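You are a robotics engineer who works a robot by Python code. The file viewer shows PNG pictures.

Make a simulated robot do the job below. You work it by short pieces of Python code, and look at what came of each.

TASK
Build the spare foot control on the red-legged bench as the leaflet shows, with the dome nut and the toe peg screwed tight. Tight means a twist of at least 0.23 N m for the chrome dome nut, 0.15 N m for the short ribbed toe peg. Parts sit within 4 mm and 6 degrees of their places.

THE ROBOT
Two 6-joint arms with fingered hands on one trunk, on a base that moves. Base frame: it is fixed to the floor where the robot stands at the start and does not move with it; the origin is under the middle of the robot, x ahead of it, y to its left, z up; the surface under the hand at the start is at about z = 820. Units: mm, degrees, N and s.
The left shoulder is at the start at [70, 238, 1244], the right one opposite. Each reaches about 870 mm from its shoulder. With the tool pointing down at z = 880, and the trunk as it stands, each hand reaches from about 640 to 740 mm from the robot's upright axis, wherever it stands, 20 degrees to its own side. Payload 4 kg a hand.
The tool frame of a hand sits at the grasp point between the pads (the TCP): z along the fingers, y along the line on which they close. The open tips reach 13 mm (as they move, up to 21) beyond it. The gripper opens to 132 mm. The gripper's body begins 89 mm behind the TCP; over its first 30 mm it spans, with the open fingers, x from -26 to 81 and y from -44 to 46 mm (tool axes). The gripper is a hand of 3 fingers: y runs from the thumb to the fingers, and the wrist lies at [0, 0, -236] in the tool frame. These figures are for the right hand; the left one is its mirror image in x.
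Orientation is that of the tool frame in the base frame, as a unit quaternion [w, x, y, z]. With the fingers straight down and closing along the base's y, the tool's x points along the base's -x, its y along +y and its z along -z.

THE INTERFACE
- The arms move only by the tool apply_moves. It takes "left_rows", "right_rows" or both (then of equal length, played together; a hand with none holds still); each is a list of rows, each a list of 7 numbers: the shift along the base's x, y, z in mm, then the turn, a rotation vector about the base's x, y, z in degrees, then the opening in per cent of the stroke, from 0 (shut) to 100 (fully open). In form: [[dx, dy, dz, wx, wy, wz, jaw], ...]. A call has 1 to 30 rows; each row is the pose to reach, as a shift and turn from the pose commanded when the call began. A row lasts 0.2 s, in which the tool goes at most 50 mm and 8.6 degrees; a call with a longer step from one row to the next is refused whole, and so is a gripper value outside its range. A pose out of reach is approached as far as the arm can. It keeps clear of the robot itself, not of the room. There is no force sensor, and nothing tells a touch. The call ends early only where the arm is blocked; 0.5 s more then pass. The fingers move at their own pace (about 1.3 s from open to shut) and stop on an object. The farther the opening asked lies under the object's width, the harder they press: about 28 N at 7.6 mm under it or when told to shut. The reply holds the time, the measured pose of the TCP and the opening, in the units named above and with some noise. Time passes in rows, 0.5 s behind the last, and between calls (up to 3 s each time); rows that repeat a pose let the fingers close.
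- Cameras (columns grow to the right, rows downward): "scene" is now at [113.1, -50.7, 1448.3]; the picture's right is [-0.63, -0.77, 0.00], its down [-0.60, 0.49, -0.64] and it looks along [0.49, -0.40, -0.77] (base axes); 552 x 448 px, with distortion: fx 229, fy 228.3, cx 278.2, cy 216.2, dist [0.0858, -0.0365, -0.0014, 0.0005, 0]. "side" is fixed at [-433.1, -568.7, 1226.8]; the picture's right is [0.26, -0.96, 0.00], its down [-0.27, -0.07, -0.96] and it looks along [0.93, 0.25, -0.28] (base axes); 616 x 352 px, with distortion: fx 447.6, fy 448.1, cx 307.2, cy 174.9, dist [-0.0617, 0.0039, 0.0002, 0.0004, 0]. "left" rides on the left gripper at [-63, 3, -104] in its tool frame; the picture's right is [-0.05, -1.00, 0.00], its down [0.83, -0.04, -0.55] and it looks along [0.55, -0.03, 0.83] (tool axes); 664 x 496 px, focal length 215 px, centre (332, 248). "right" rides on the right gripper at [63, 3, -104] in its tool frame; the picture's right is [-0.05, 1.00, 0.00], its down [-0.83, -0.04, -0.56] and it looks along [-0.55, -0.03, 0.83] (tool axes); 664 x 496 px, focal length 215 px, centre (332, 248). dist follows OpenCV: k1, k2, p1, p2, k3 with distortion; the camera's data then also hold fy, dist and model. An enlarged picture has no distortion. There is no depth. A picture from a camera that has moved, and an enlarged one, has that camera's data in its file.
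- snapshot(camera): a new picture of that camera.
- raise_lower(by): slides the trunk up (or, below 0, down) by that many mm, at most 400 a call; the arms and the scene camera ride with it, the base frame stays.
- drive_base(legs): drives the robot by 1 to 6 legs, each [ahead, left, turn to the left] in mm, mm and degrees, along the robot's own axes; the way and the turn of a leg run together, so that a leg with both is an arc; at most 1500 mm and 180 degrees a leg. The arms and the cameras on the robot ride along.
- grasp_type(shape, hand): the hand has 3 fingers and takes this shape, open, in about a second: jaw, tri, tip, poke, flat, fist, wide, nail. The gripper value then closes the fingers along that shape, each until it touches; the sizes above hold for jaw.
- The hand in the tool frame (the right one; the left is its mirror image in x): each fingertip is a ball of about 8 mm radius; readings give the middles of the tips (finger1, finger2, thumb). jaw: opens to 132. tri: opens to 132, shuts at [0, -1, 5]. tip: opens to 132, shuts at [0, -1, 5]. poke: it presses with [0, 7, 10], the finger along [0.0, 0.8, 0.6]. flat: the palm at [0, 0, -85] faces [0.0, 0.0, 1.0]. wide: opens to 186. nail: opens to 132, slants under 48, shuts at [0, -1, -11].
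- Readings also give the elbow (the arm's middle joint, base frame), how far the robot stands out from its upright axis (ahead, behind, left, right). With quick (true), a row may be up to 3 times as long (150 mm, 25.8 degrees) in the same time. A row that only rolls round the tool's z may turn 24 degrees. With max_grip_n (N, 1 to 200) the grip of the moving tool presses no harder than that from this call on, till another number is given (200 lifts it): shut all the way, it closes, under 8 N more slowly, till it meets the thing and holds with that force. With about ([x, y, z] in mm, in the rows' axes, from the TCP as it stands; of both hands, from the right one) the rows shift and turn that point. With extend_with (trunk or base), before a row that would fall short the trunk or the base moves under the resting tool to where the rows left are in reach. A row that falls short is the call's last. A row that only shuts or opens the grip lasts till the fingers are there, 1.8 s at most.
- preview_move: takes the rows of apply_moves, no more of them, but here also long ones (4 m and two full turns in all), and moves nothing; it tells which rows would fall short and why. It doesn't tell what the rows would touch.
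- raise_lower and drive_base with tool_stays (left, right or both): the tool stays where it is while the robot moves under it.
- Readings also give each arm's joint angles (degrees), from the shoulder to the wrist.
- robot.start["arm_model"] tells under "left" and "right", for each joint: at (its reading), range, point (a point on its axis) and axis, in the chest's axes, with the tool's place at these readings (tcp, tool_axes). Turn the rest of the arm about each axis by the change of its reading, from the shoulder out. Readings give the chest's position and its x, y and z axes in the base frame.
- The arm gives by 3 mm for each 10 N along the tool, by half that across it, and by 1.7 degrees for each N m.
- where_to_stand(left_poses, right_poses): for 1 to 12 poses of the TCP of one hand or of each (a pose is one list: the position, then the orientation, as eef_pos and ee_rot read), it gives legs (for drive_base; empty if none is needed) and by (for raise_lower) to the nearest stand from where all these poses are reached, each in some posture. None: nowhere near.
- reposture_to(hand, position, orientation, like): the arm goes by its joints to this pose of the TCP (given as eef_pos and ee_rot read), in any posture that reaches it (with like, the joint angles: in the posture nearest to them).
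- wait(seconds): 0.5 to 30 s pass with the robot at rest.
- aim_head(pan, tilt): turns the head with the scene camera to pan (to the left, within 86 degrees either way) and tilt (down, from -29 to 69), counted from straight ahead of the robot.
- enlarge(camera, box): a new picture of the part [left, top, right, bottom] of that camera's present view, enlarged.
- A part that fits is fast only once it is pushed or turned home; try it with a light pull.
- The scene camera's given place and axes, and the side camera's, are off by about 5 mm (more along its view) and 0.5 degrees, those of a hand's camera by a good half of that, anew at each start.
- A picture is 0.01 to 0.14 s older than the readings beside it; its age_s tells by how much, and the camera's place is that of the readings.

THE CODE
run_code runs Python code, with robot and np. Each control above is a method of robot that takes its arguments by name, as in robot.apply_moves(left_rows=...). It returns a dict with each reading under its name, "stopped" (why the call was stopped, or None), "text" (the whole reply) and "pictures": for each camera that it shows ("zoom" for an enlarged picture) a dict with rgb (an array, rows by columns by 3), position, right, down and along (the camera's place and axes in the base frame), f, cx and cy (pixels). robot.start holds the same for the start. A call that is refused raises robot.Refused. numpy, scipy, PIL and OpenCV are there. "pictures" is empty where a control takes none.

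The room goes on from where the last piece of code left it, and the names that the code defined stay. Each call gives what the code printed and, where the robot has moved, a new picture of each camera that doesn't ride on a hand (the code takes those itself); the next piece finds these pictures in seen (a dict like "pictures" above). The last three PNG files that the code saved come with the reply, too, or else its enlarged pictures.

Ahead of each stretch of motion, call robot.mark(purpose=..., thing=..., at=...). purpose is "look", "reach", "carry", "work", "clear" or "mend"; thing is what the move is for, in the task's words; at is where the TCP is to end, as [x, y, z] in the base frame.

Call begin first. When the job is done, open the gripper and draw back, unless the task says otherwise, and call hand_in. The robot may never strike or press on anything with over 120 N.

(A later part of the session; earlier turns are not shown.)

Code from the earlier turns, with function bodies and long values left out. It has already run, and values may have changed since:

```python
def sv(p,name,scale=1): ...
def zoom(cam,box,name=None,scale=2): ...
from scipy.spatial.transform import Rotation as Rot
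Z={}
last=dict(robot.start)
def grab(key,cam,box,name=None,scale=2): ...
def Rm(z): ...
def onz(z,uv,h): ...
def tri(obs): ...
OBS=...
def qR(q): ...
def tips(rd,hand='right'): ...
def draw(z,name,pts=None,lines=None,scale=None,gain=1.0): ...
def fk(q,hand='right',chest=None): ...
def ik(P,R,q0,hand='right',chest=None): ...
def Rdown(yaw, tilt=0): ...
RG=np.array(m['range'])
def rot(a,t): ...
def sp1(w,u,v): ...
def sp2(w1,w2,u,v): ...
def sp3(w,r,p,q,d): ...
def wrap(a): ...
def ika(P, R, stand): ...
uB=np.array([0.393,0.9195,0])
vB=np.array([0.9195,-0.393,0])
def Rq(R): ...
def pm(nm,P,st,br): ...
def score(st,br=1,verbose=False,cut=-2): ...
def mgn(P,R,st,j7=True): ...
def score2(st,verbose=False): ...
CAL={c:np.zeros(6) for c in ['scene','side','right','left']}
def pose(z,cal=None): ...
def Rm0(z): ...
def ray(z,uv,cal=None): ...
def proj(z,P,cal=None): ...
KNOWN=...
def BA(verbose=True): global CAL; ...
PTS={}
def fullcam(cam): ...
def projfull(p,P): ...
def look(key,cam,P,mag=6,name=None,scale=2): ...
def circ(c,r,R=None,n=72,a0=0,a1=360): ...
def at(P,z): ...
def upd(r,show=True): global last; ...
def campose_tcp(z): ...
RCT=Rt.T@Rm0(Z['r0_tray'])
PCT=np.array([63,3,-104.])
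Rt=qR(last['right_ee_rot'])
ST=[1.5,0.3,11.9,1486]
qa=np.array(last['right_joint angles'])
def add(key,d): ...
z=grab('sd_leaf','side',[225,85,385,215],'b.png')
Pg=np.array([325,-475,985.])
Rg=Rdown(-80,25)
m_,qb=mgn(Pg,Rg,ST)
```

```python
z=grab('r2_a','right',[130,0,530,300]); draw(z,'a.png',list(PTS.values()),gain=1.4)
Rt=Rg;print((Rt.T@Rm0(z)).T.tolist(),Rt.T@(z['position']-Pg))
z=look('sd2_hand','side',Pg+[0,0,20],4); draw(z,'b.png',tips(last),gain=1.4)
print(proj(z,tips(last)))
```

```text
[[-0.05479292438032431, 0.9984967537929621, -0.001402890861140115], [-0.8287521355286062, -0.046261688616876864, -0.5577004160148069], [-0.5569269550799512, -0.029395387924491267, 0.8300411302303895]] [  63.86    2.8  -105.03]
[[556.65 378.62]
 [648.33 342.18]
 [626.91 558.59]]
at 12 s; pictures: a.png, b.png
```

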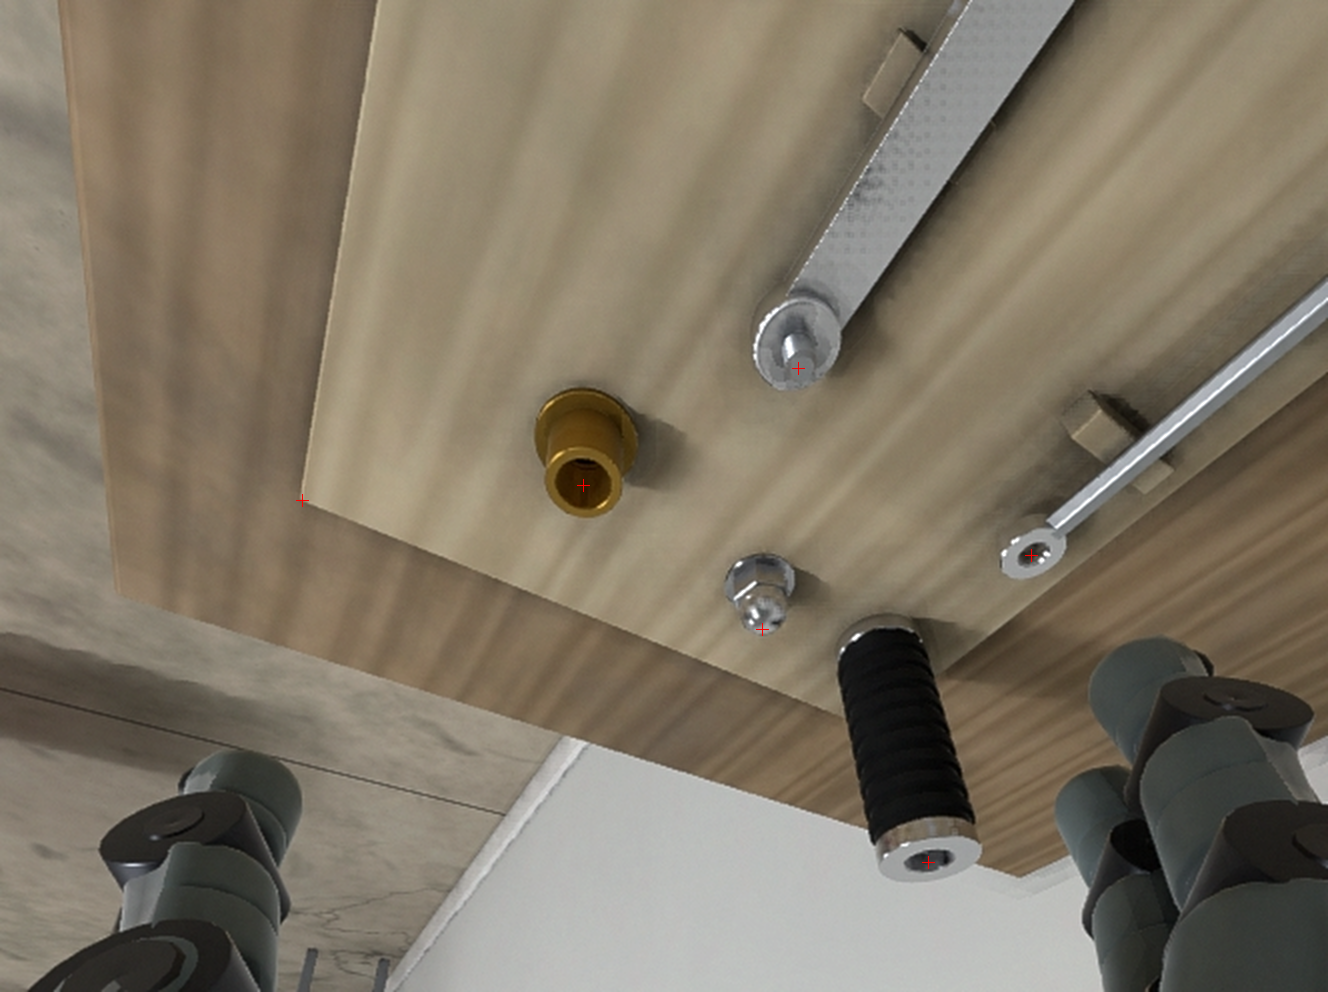

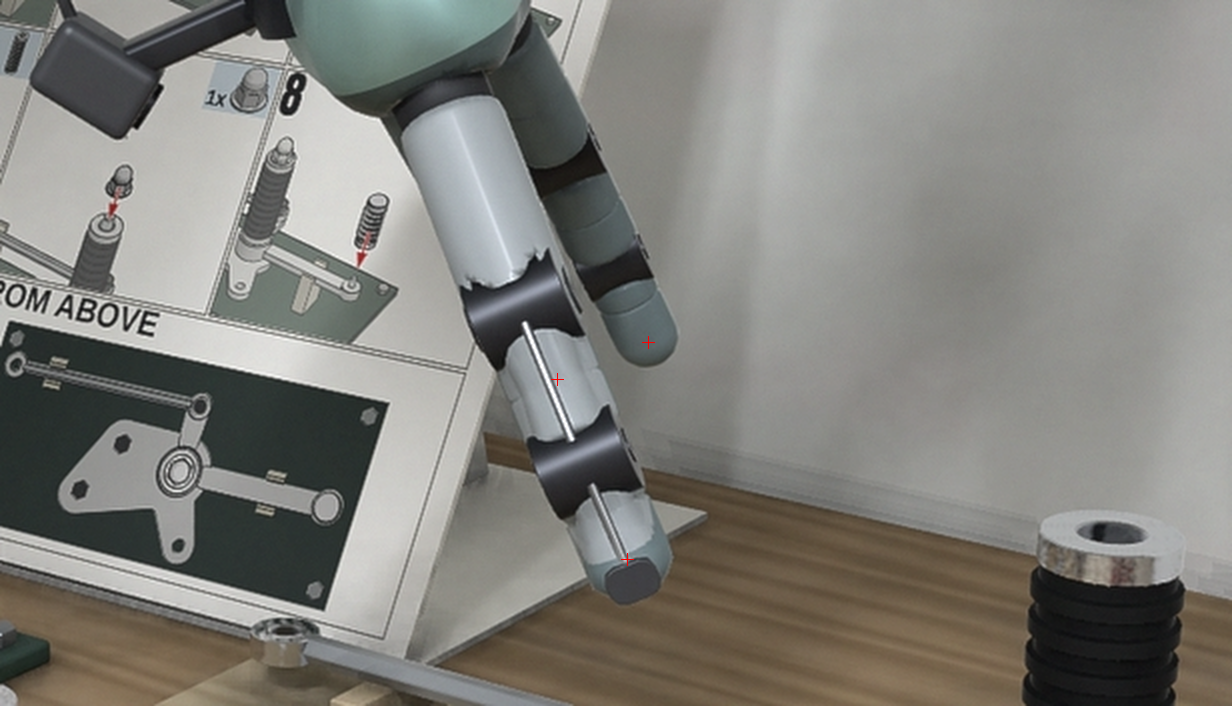

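```python
add('r2_a',{'bush_top':(584,483),'stud_top':(798,368),'rod_R':(1032,553),'peg_top':(929,859),'tray_NR':(302,499)})
KNOWN+= [(tips(last)[1],'sd2_hand',(648,337)),(tips(last)[2],'sd2_hand',(629,562))]
BA(False);print(CAL,PTS['bush_top'],PTS['spin_top'])
CMD={'P':Pg.copy(),'R':Rg.copy(),'jaw':100.}
def Rrel(a,b): return Rot.from_matrix(b@a.T).as_rotvec()
def plan(way,v=42,w=7.5,round_=25,vend=None,hold=0):
    # way: list of (P,R,jaw); None keeps the last value. Smooth path with eased ends.
    Ps=[CMD['P']];Rs=[CMD['R']];Js=[CMD['jaw']]
    for x in way:
        x=list(x)+[None]*(3-len(x))
        Ps.append(Ps[-1] if x[0] is None else np.array(x[0],float));Rs.append(Rs[-1] if x[1] is None else x[1]);Js.append(Js[-1] if x[2] is None else float(x[2]))
    vs=v if hasattr(v,'__len__') else [v]*len(way)
    T=[0]
    for i in range(len(way)):
        T.append(T[-1]+max(np.linalg.norm(Ps[i+1]-Ps[i])/vs[i],np.degrees(np.linalg.norm(Rrel(Rs[i],Rs[i+1])))/w,1e-3))
    T=np.array(T)
    def f(t):
        t=min(max(t,0),T[-1]);i=min(np.searchsorted(T,t,side='right')-1,len(way)-1);a=(t-T[i])/(T[i+1]-T[i])
        return Ps[i]+a*(Ps[i+1]-Ps[i]),Rot.from_rotvec(a*Rrel(Rs[i],Rs[i+1])).as_matrix()@Rs[i],Js[i]+a*(Js[i+1]-Js[i])
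    hw=min(1.0,T[-1]/3) if round_ else 0
    n=int(np.ceil(T[-1]+2*hw));out=[]
    for k in range(1,n+1):
        t=-hw+(T[-1]+2*hw)*k/n;S=[f(t+d) for d in np.linspace(-hw,hw,9)]
        out.append((np.mean([s[0] for s in S],0),Rot.from_matrix([s[1] for s in S]).mean().as_matrix(),float(np.mean([s[2] for s in S]))))
    out[-1]=(Ps[-1],Rs[-1],Js[-1])
    return out+[out[-1]]*hold
def rows_of(path,P0,R0):
    return [[*map(float,P-P0),*map(float,np.degrees(Rrel(R0,R))),float(min(max(j,0),100))] for P,R,j in path]
def check(path,verbose=True):
    st=[last['chest position'][0],last['chest position'][1],11.85,last['chest position'][2]];q=np.array(last['right_joint angles']);worst=(99,None);qs=[]
    for k,(P,R,j) in enumerate(path):
        s=ika(P,R,st)
        if not s: print('  row',k,'no IK',P);worst=(-99,k);continue
        qq=min((x[1] for x in s),key=lambda a:np.abs(wrap(a-q)).sum());qq=q+wrap(qq-q)
        mg=np.minimum(qq-RG[:,0],RG[:,1]-qq)[[0,1,3,4,5,6]].min()
        if mg<worst[0]: worst=(round(float(mg),1),k,qq)
        qs.append(np.abs(qq-q).max());q=qq
    if verbose: print('rows',len(path),'worst margin',worst,'end q',q,'max step',round(max(qs),1))
    return worst[0]
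def play(path,show=True,**kw):
    i=0
    while i<len(path):
        n=min(30,len(path)-i)
        while np.degrees(max(np.linalg.norm(Rrel(CMD['R'],p[1])) for p in path[i:i+n]))>178: n-=1
        seg=path[i:i+n]
        r=upd(robot.apply_moves(right_rows=rows_of(seg,CMD['P'],CMD['R']),**kw),show and i+n>=len(path))
        CMD.update(P=seg[-1][0].copy(),R=seg[-1][1].copy(),jaw=seg[-1][2])
        if r['stopped']: print('STOPPED',r['text']);return r
        i+=n
    return r
def tcp_cam():
    p=fullcam('right');R=Rm0(p)@RCT.T;return np.array(p['position'])-R@PCT,R
RCT=Rg.T@Rm0(Z['r2_a']);PCT=np.array([63.9,3.3,-104.4])
def err():
    P,R=tcp_cam();e=P-CMD['P'];a=np.degrees(Rrel(CMD['R'],R));print('  cam-based TCP',P,'err',e,'rot err',a);return e,a
def pc(mm): return mm/132*100
bush=PTS['bush_top']
Pb=at(bush,847.6)-Rg@np.array([0,1.3,5.])
path=plan([(Pb+[0,0,28],Rg,pc(42))],v=30,hold=1);check(path)
play(path);err()
z=look('r3','right',at(bush,860),2.5); draw(z,'a.png',tips(last),lines=[circ(bush,11.5),circ(at(bush,834),16)],gain=1.4)
z=look('sd3','side',at(bush,870),6); draw(z,'b.png',tips(last),lines=[circ(bush,11.5),circ(at(bush,834),16)],gain=1.4)
```

```text
{'scene': array([ 1.38, -1.62,  2.72, -0.44, -0.07, -0.18]), 'side': array([-1.99, -0.61, -1.52,  0.19,  0.22,  0.22]), 'right': array([-0.02,  1.05,  4.19, -0.06, -0.27,  0.32]), 'left': array([ 0.8 , -0.13, -0.56, -0.29,  0.69, -0.03])} [ 305.2  -509.57  855.24] [ 542.37  -98.   1001.04]
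rows 7 worst margin (14.2, 0, array([-51.84,  72.3 ,   0.  , 116.71,  26.62, -68.3 ,  45.95])) end q [-39.59  44.94   0.    96.71  13.19 -62.03  22.54] max step 8.3
t 13.8 stopped None pos [303.0, -507.6, 879.6] rot [0.166, 0.627, 0.749, -0.139] w 48.8
  tips [[11.9, 30.6, 4.9], [-12.0, 29.9, 5.4], [0.0, -37.2, 5.8]] q [-40.0, 45.2, 0.0, 97.0, 13.1, -61.8, 22.8] chest [1.0, -0.2, 1485.3]
  cam-based TCP [ 302.18 -507.79  880.46] err [-1.38 -0.08  0.33] rot err [0.15 0.26 0.35]
at 14 s; pictures: scene, side, a.png, b.png
```

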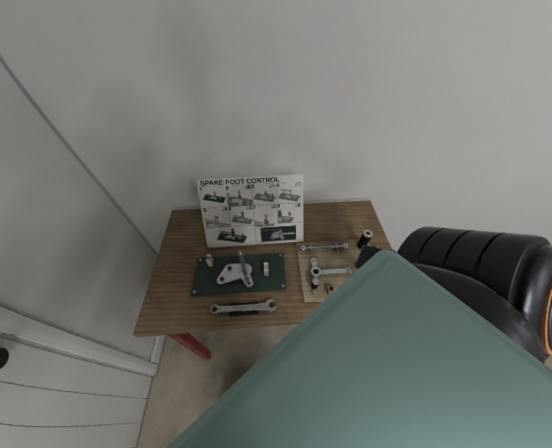

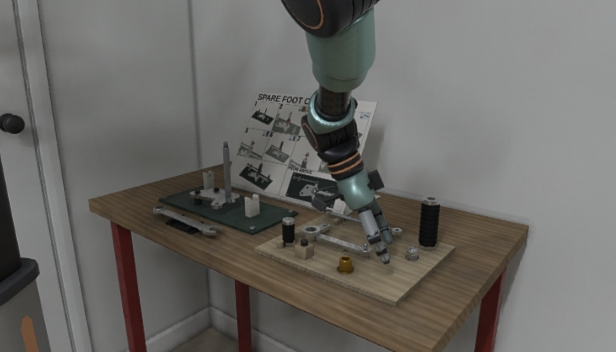

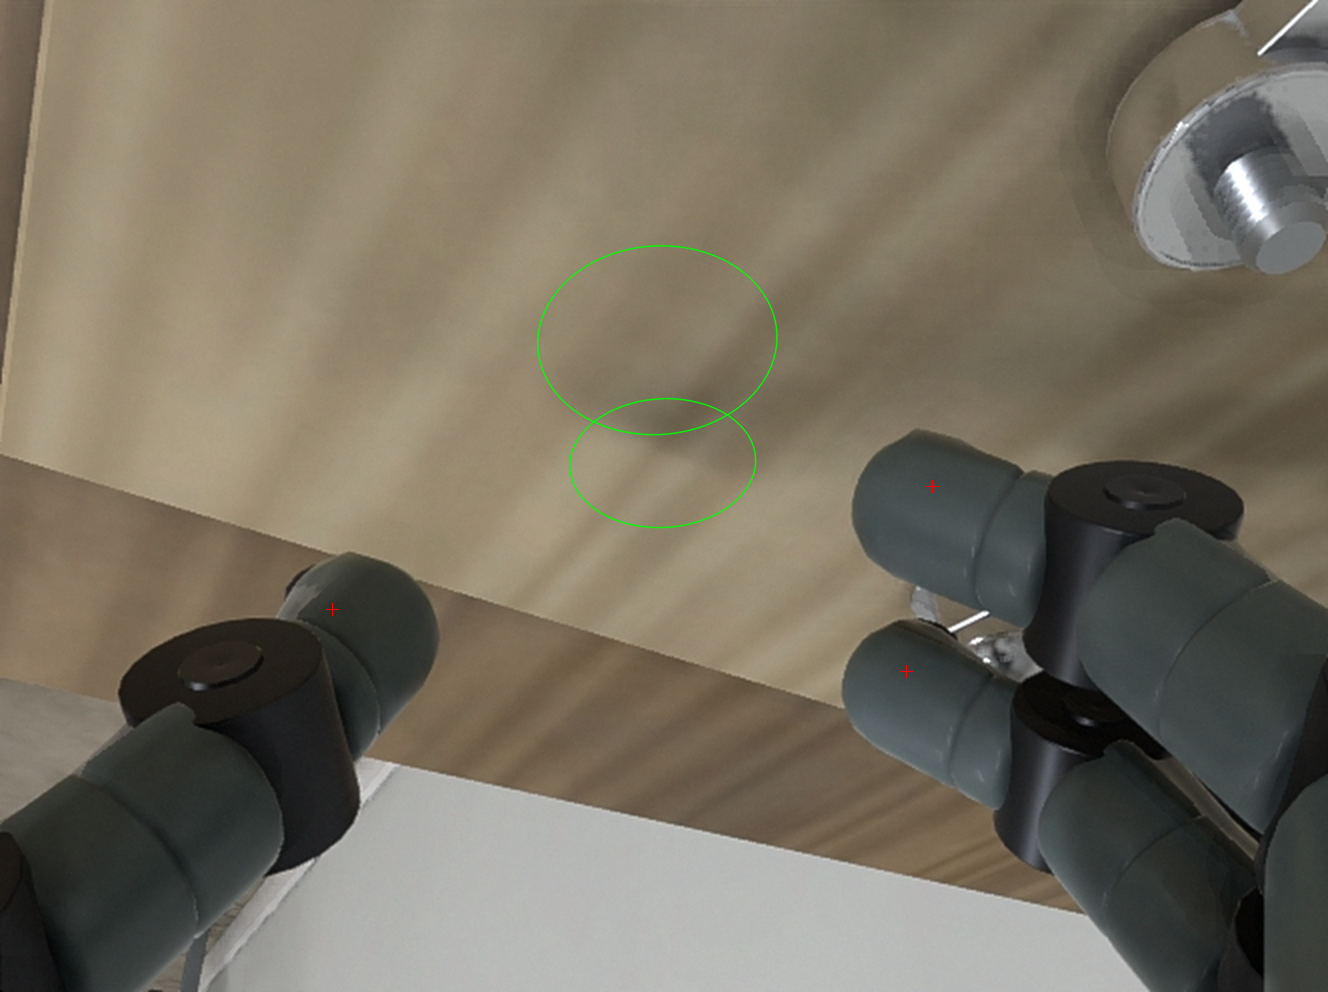

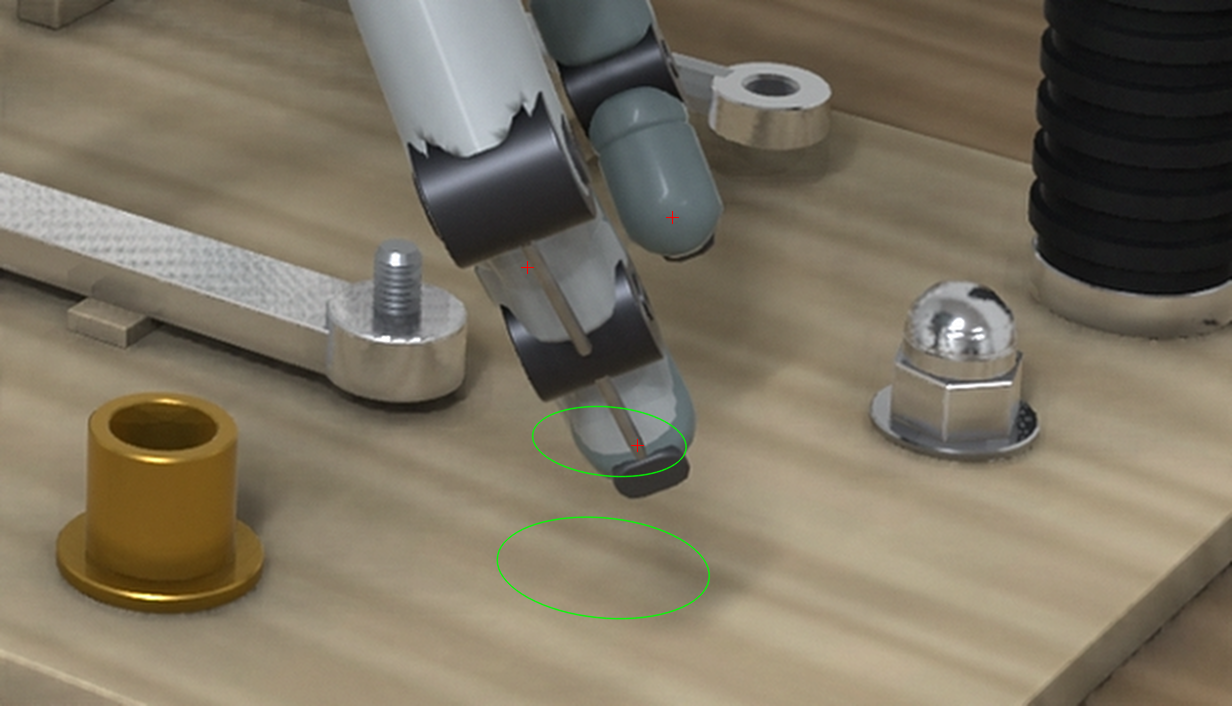

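```python
Pn=onz(Z['sd3'],(164,420),855.2);print(Pn)
z=grab('sd4','side',[250,185,460,305]); draw(z,'a.png',list(PTS.values()),lines=[circ(Pn,11.5)],gain=1.3)
z=grab('r4','right',[0,0,664,496]); draw(z,'b.png',list(PTS.values()),lines=[circ(Pn,11.5),circ(at(Pn,834),16)],gain=1.4)
z=look('sc4','scene',[400,-400,850],5); draw(z,'c.png',list(PTS.values()),lines=[circ(Pn,11.5)],gain=1.4)
```

```text
[ 294.84 -443.08  855.2 ]
at 14 s; pictures: a.png, b.png, c.png
```

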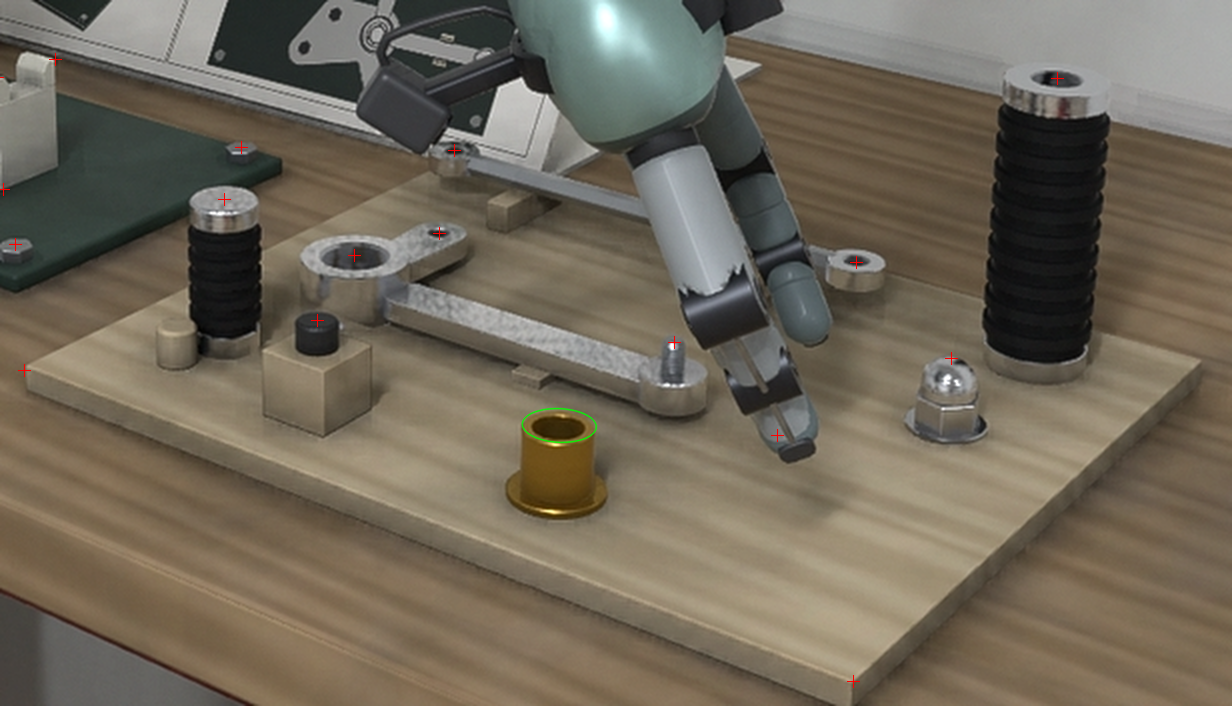

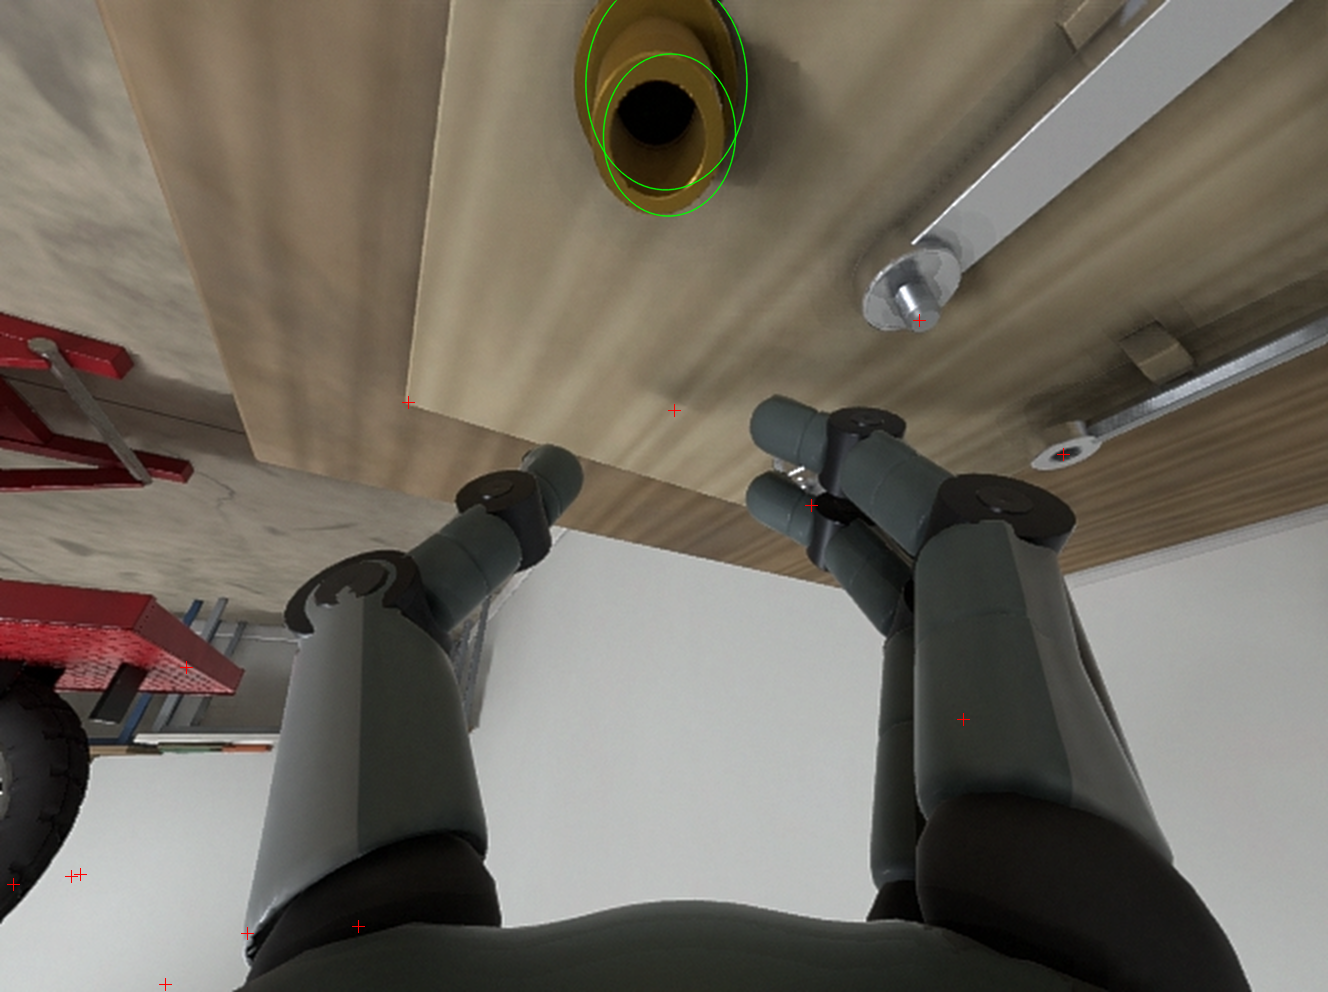

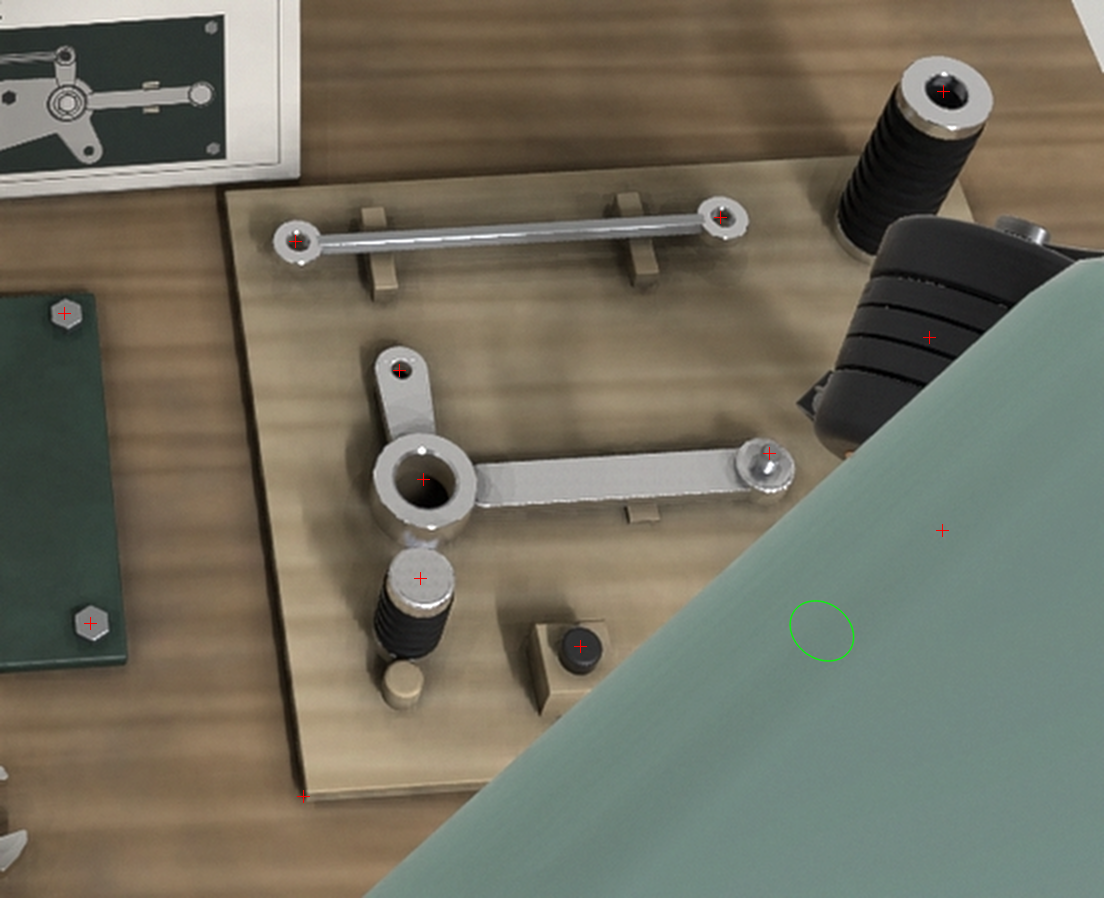

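```python
add('r4',{'stud_top':(924,320),'rod_R':(1065,452),'tray_NR':(407,404),'bush2':(660,133)})
add('sd3',{'bush2':(164,420),'stud_top':(399,246),'rod_R':(771,85)})
add('r3',{'stud_top':(1289,245)})
add('sc4',{'rod_L':(297,239),'rod_R':(723,216),'arm_hole':(401,369),'hub_top':(425,479),'toe_top':(422,577),'pin_top':(582,645),'peg_top':(947,90),'bolt_FR':(66,313),'bolt_NR':(91,622),'tray_NL':(305,795)})
BA(False);print(CAL,PTS['bush2'],PTS['spin_top'],PTS['tray_NR'])
bush=PTS['bush2']
Pb=at(bush,847.8)-Rg@np.array([0,1.3,5.2])
robot.mark(purpose='reach',thing='brass bush',at=Pb.tolist())
path=plan([(Pb+[0,-12,24],Rg,pc(42)),(Pb,Rg)],v=[25,14],hold=1);check(path)
play(path);err()
def tipsc():
    P,R=tcp_cam();return P+np.array(last['right_fingertips'])@R.T
def ball(z,c,r=8):
    o,_=pose(z);d=(c-o)/np.linalg.norm(c-o);a=np.cross(d,[0.3,0.2,1]);a/=np.linalg.norm(a);return circ(c,r,np.array([a,np.cross(d,a),d]).T)
z=look('r5','right',at(bush,850),2.5); draw(z,'a.png',lines=[circ(bush,11.5),circ(at(bush,834),16)]+[ball(z,t) for t in tipsc()],gain=1.4)
z=look('sd5','side',at(bush,860),6); draw(z,'b.png',lines=[circ(bush,11.5),circ(at(bush,834),16)]+[ball(z,t) for t in tipsc()],gain=1.4)
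print(tipsc())
```

```text
{'scene': array([ 3.26, -2.21,  2.98, -0.5 , -0.23, -0.19]), 'side': array([-1.18, -2.21, -0.98,  0.08,  0.16,  0.23]), 'right': array([-0.15,  0.97,  4.8 , -0.05, -0.21,  0.31]), 'left': array([ 0.22, -0.29, -0.36, -0.36,  0.74, -0.05])} [ 293.07 -441.83  855.74] [ 542.27  -97.85 1000.76] [ 210.65 -540.82  831.91]
rows 8 worst margin (26.6, 0, array([-39.45,  44.12,   0.  ,  97.28,  12.4 , -62.73,  22.49])) end q [-35.21  29.61   0.    97.47   0.2  -66.77  18.11] max step 3.6
t 15.6 stopped None pos [290.5, -438.3, 851.9] rot [0.165, 0.627, 0.749, -0.14] w 41.4
  tips [[12.3, 28.4, 5.2], [-12.2, 29.1, 5.4], [-0.1, -29.8, 3.8]] q [-35.4, 29.6, 0.0, 97.7, 0.0, -66.7, 18.2] chest [-0.0, 0.5, 1485.6]
  cam-based TCP [ 289.83 -440.5   853.26] err [-1.58 -0.6   0.75] rot err [0.15 0.22 0.29]
[[ 316.14 -426.59  843.29]
 [ 320.85 -448.42  853.38]
 [ 260.8  -447.48  849.95]]
at 16 s; pictures: scene, side, a.png, b.png
```

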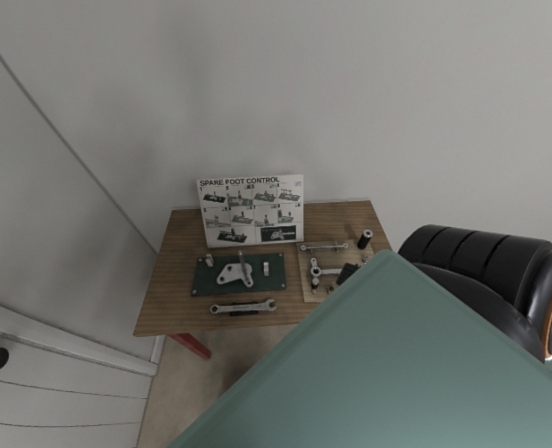

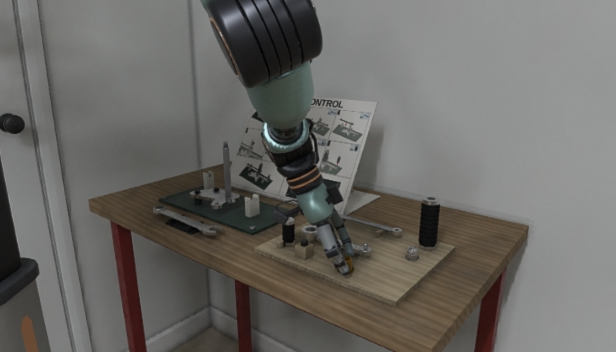

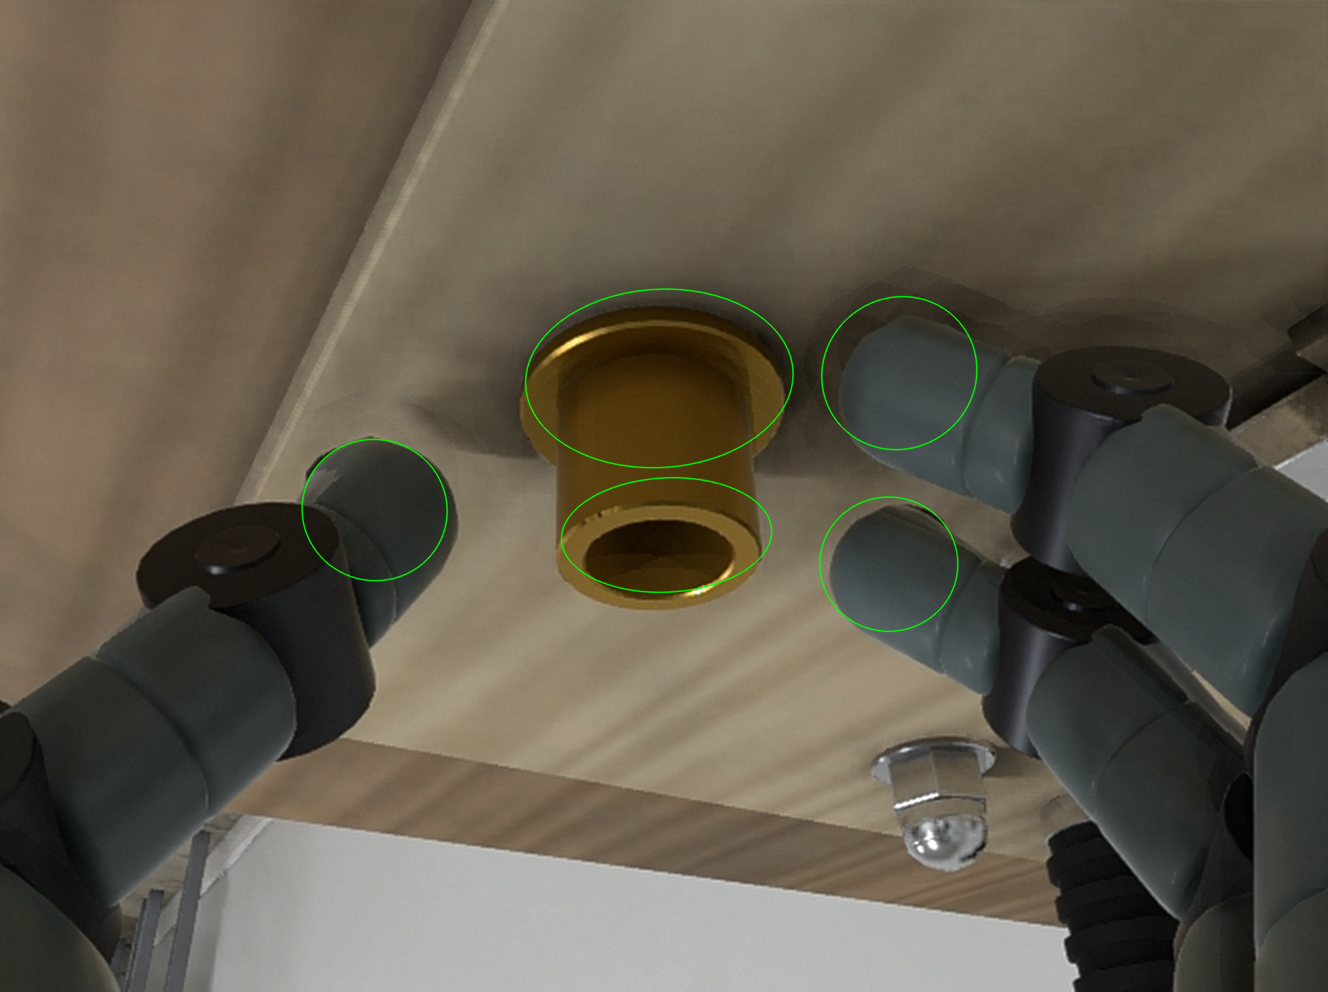

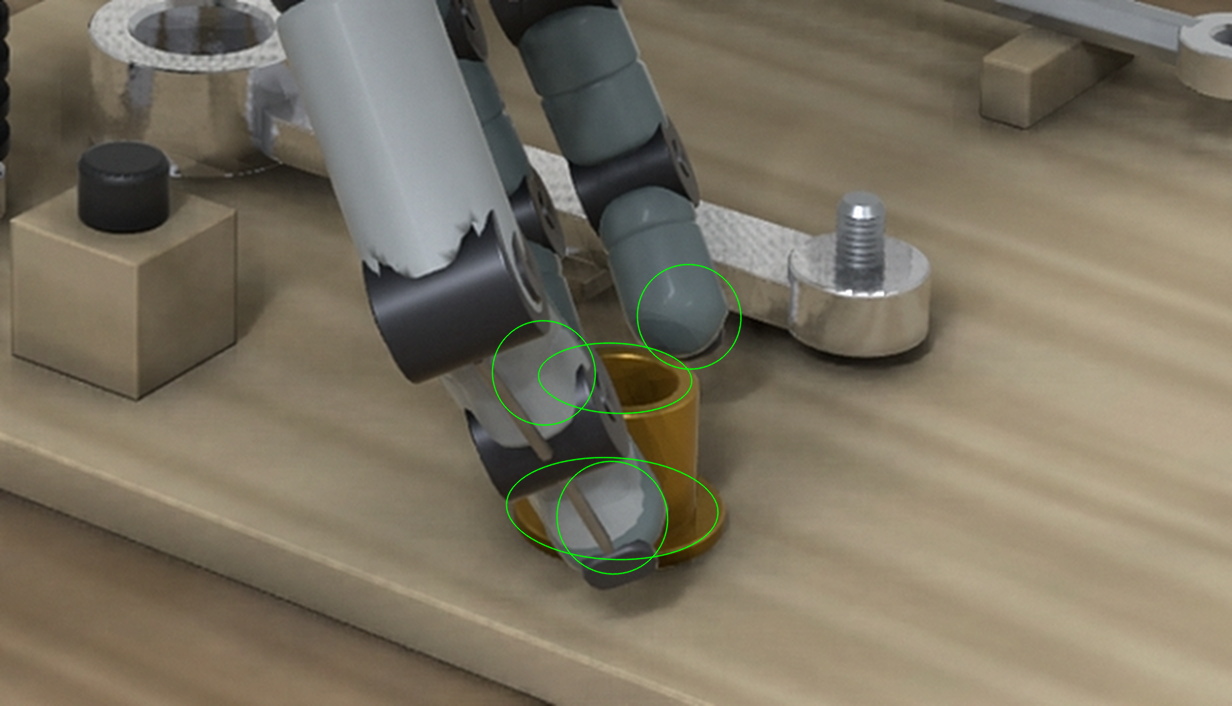

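```python
add('r5',{'bush3':(658,556)});add('sd5',{'bush3':(623,385),'pin_top':(124,156),'stud_top':(861,198)})
BA(False);bush=PTS['bush3'];print(bush,CAL['right'])
P,R=tcp_cam();print('bush top in tool',R.T@(bush-P))
PCs=[]
for k in ['r0_tray','r1_tray','r2_a','r3','r5']:
    z=Z[k];Rt=Rm0(z)@RCT.T;PCs.append(Rt.T@(z['position']-z['state']['right_eef_pos']))
print(np.array(PCs),np.mean(PCs,0))
PCT=np.mean(PCs,0)
P,R=tcp_cam();e=P-CMD['P'];print(e)
Pb=at(bush,847.8)-Rg@np.array([0,1.3,5.2])-e
print('shift',Pb-CMD['P'])
path=[(Pb,Rg,pc(36)),(Pb,Rg,0),(Pb,Rg,0)]
play(path,max_grip_n=14);err()
z=look('r6','right',at(bush,850),2.5); draw(z,'a.png',lines=[circ(bush,11.5),circ(at(bush,834),16)]+[ball(z,t) for t in tipsc()],gain=1.4)
z=look('sd6','side',at(bush,860),6); draw(z,'b.png',lines=[circ(bush,11.5),circ(at(bush,834),16)]+[ball(z,t) for t in tipsc()],gain=1.4)
print(tipsc())
```

```text
[ 292.3  -443.83  856.27] [-0.16  0.9   4.86 -0.05 -0.22  0.31]
bush top in tool [-4.64  1.82 -1.18]
[[  64.39    3.65 -105.36]
 [  64.33    4.07 -102.06]
 [  63.57    2.83 -104.68]
 [  63.5     2.45 -105.16]
 [  61.48    2.24 -104.77]] [  63.45    3.05 -104.41]
[-1.4  -0.16  0.55]
shift [ 0.63 -1.84 -0.55]
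t 17.5 stopped None pos [291.4, -441.3, 852.5] rot [0.166, 0.626, 0.749, -0.139] w 16.8
  tips [[12.0, 14.5, 3.7], [-11.8, 14.8, 4.6], [0.8, -15.9, 3.0]] q [-35.4, 29.9, 0.0, 97.4, 0.3, -66.4, 18.2] chest [-0.0, 0.3, 1485.6]
  cam-based TCP [ 291.25 -441.36  851.05] err [-0.79  0.37 -0.91] rot err [0.06 0.13 0.32]
[[ 303.83 -429.59  842.61]
 [ 308.07 -451.14  851.82]
 [ 275.7  -444.74  848.02]]
at 17 s; pictures: scene, side, a.png, b.png
```

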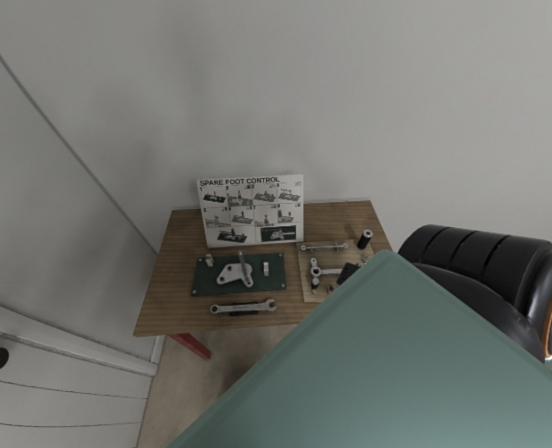

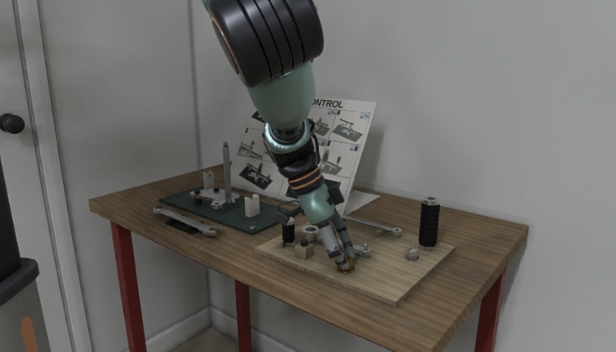

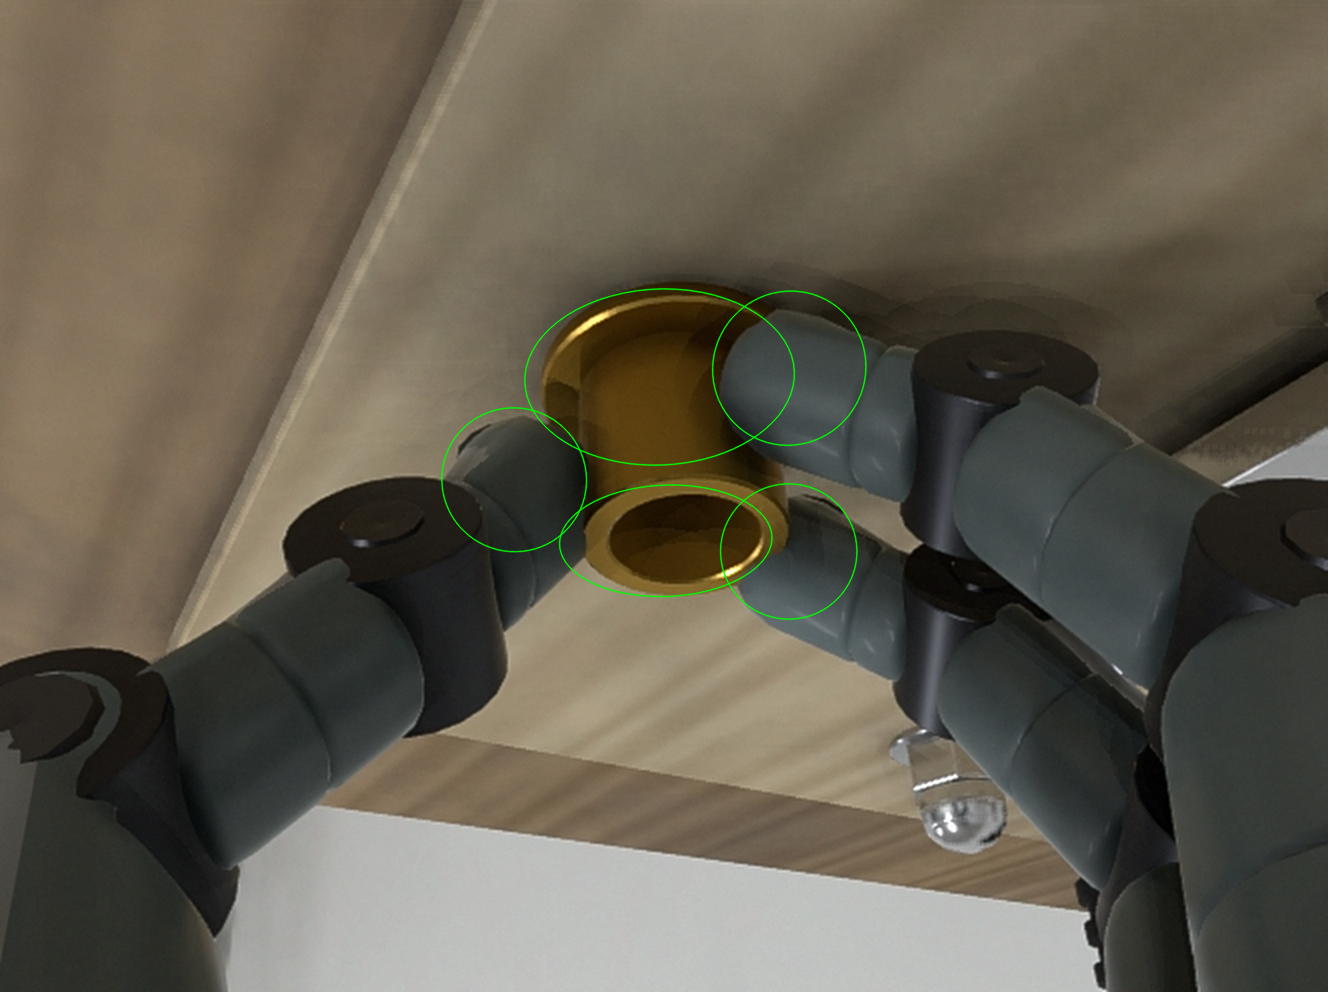

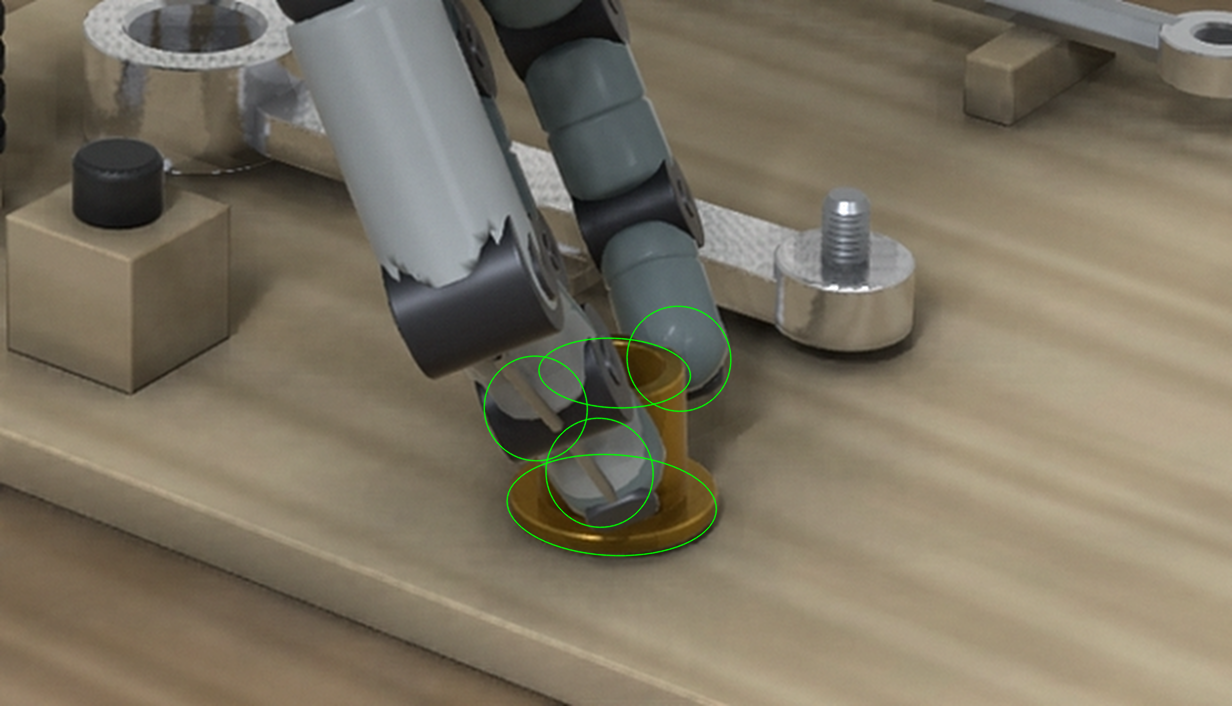

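```python
SP=PTS['spin_top'].copy();print(SP)
P,R=tcp_cam();bt=onz(Z['r6'],(686,536),855.7);bt_tool=R.T@(bt-P);print(bt,bt_tool)
Rp=Rdown(45,25)
Ppre=at(SP,SP[2]+10+23.5)-Rp@bt_tool
robot.mark(purpose='carry',thing='brass bush',at=(at(SP,862.5+23.5)-Rp@bt_tool).tolist())
P0=CMD['P']
path=plan([(P0+[0,0,30],Rg),(P0+[25,35,85],Rdown(-68,25)),([440,-240,1020],Rdown(-5,25)),(Ppre+[-3,-4,14],Rp),(Ppre,Rp)],v=[16,35,42,35,10],w=8,hold=1);check(path)
play(path);err()
z=look('r7','right',at(SP,1015),3); draw(z,'a.png',lines=[circ(SP,5),circ(SP-[0,0,15],8)],gain=1.3)
z=look('sd7','side',at(SP,1010),6); draw(z,'b.png',lines=[circ(SP,5),circ(SP-[0,0,15],8)],gain=1.3)
z=look('sc7','scene',at(SP,1010),6); draw(z,'c.png',lines=[circ(SP,5),circ(SP-[0,0,15],8)],gain=1.3)
```

```text
[ 542.29  -97.92 1000.71]
[ 294.43 -442.72  855.7 ] [-3.69  2.87 -3.42]
rows 23 worst margin (17.1, 11, array([-27.32,  24.35,   0.  , 126.92,   5.72, -77.62, -49.7 ])) end q [   3.61    6.1     0.    105.23   19.21  -87.21 -119.63] max step 9.8
t 23.0 stopped None pos [543.1, -102.8, 1029.4] rot [0.199, -0.373, 0.903, 0.082] w 16.5
  tips [[12.0, 14.5, 3.7], [-12.1, 15.2, 4.0], [0.8, -15.9, 3.0]] q [3.2, 6.1, 0.0, 106.1, 19.1, -87.5, -119.3] chest [2.7, 1.9, 1485.4]
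  cam-based TCP [ 543.05 -100.94 1030.77] err [0.08 0.36 1.22] rot err [-0.32  0.11 -0.13]
at 23 s; pictures: scene, side, a.png, b.png, c.png
```

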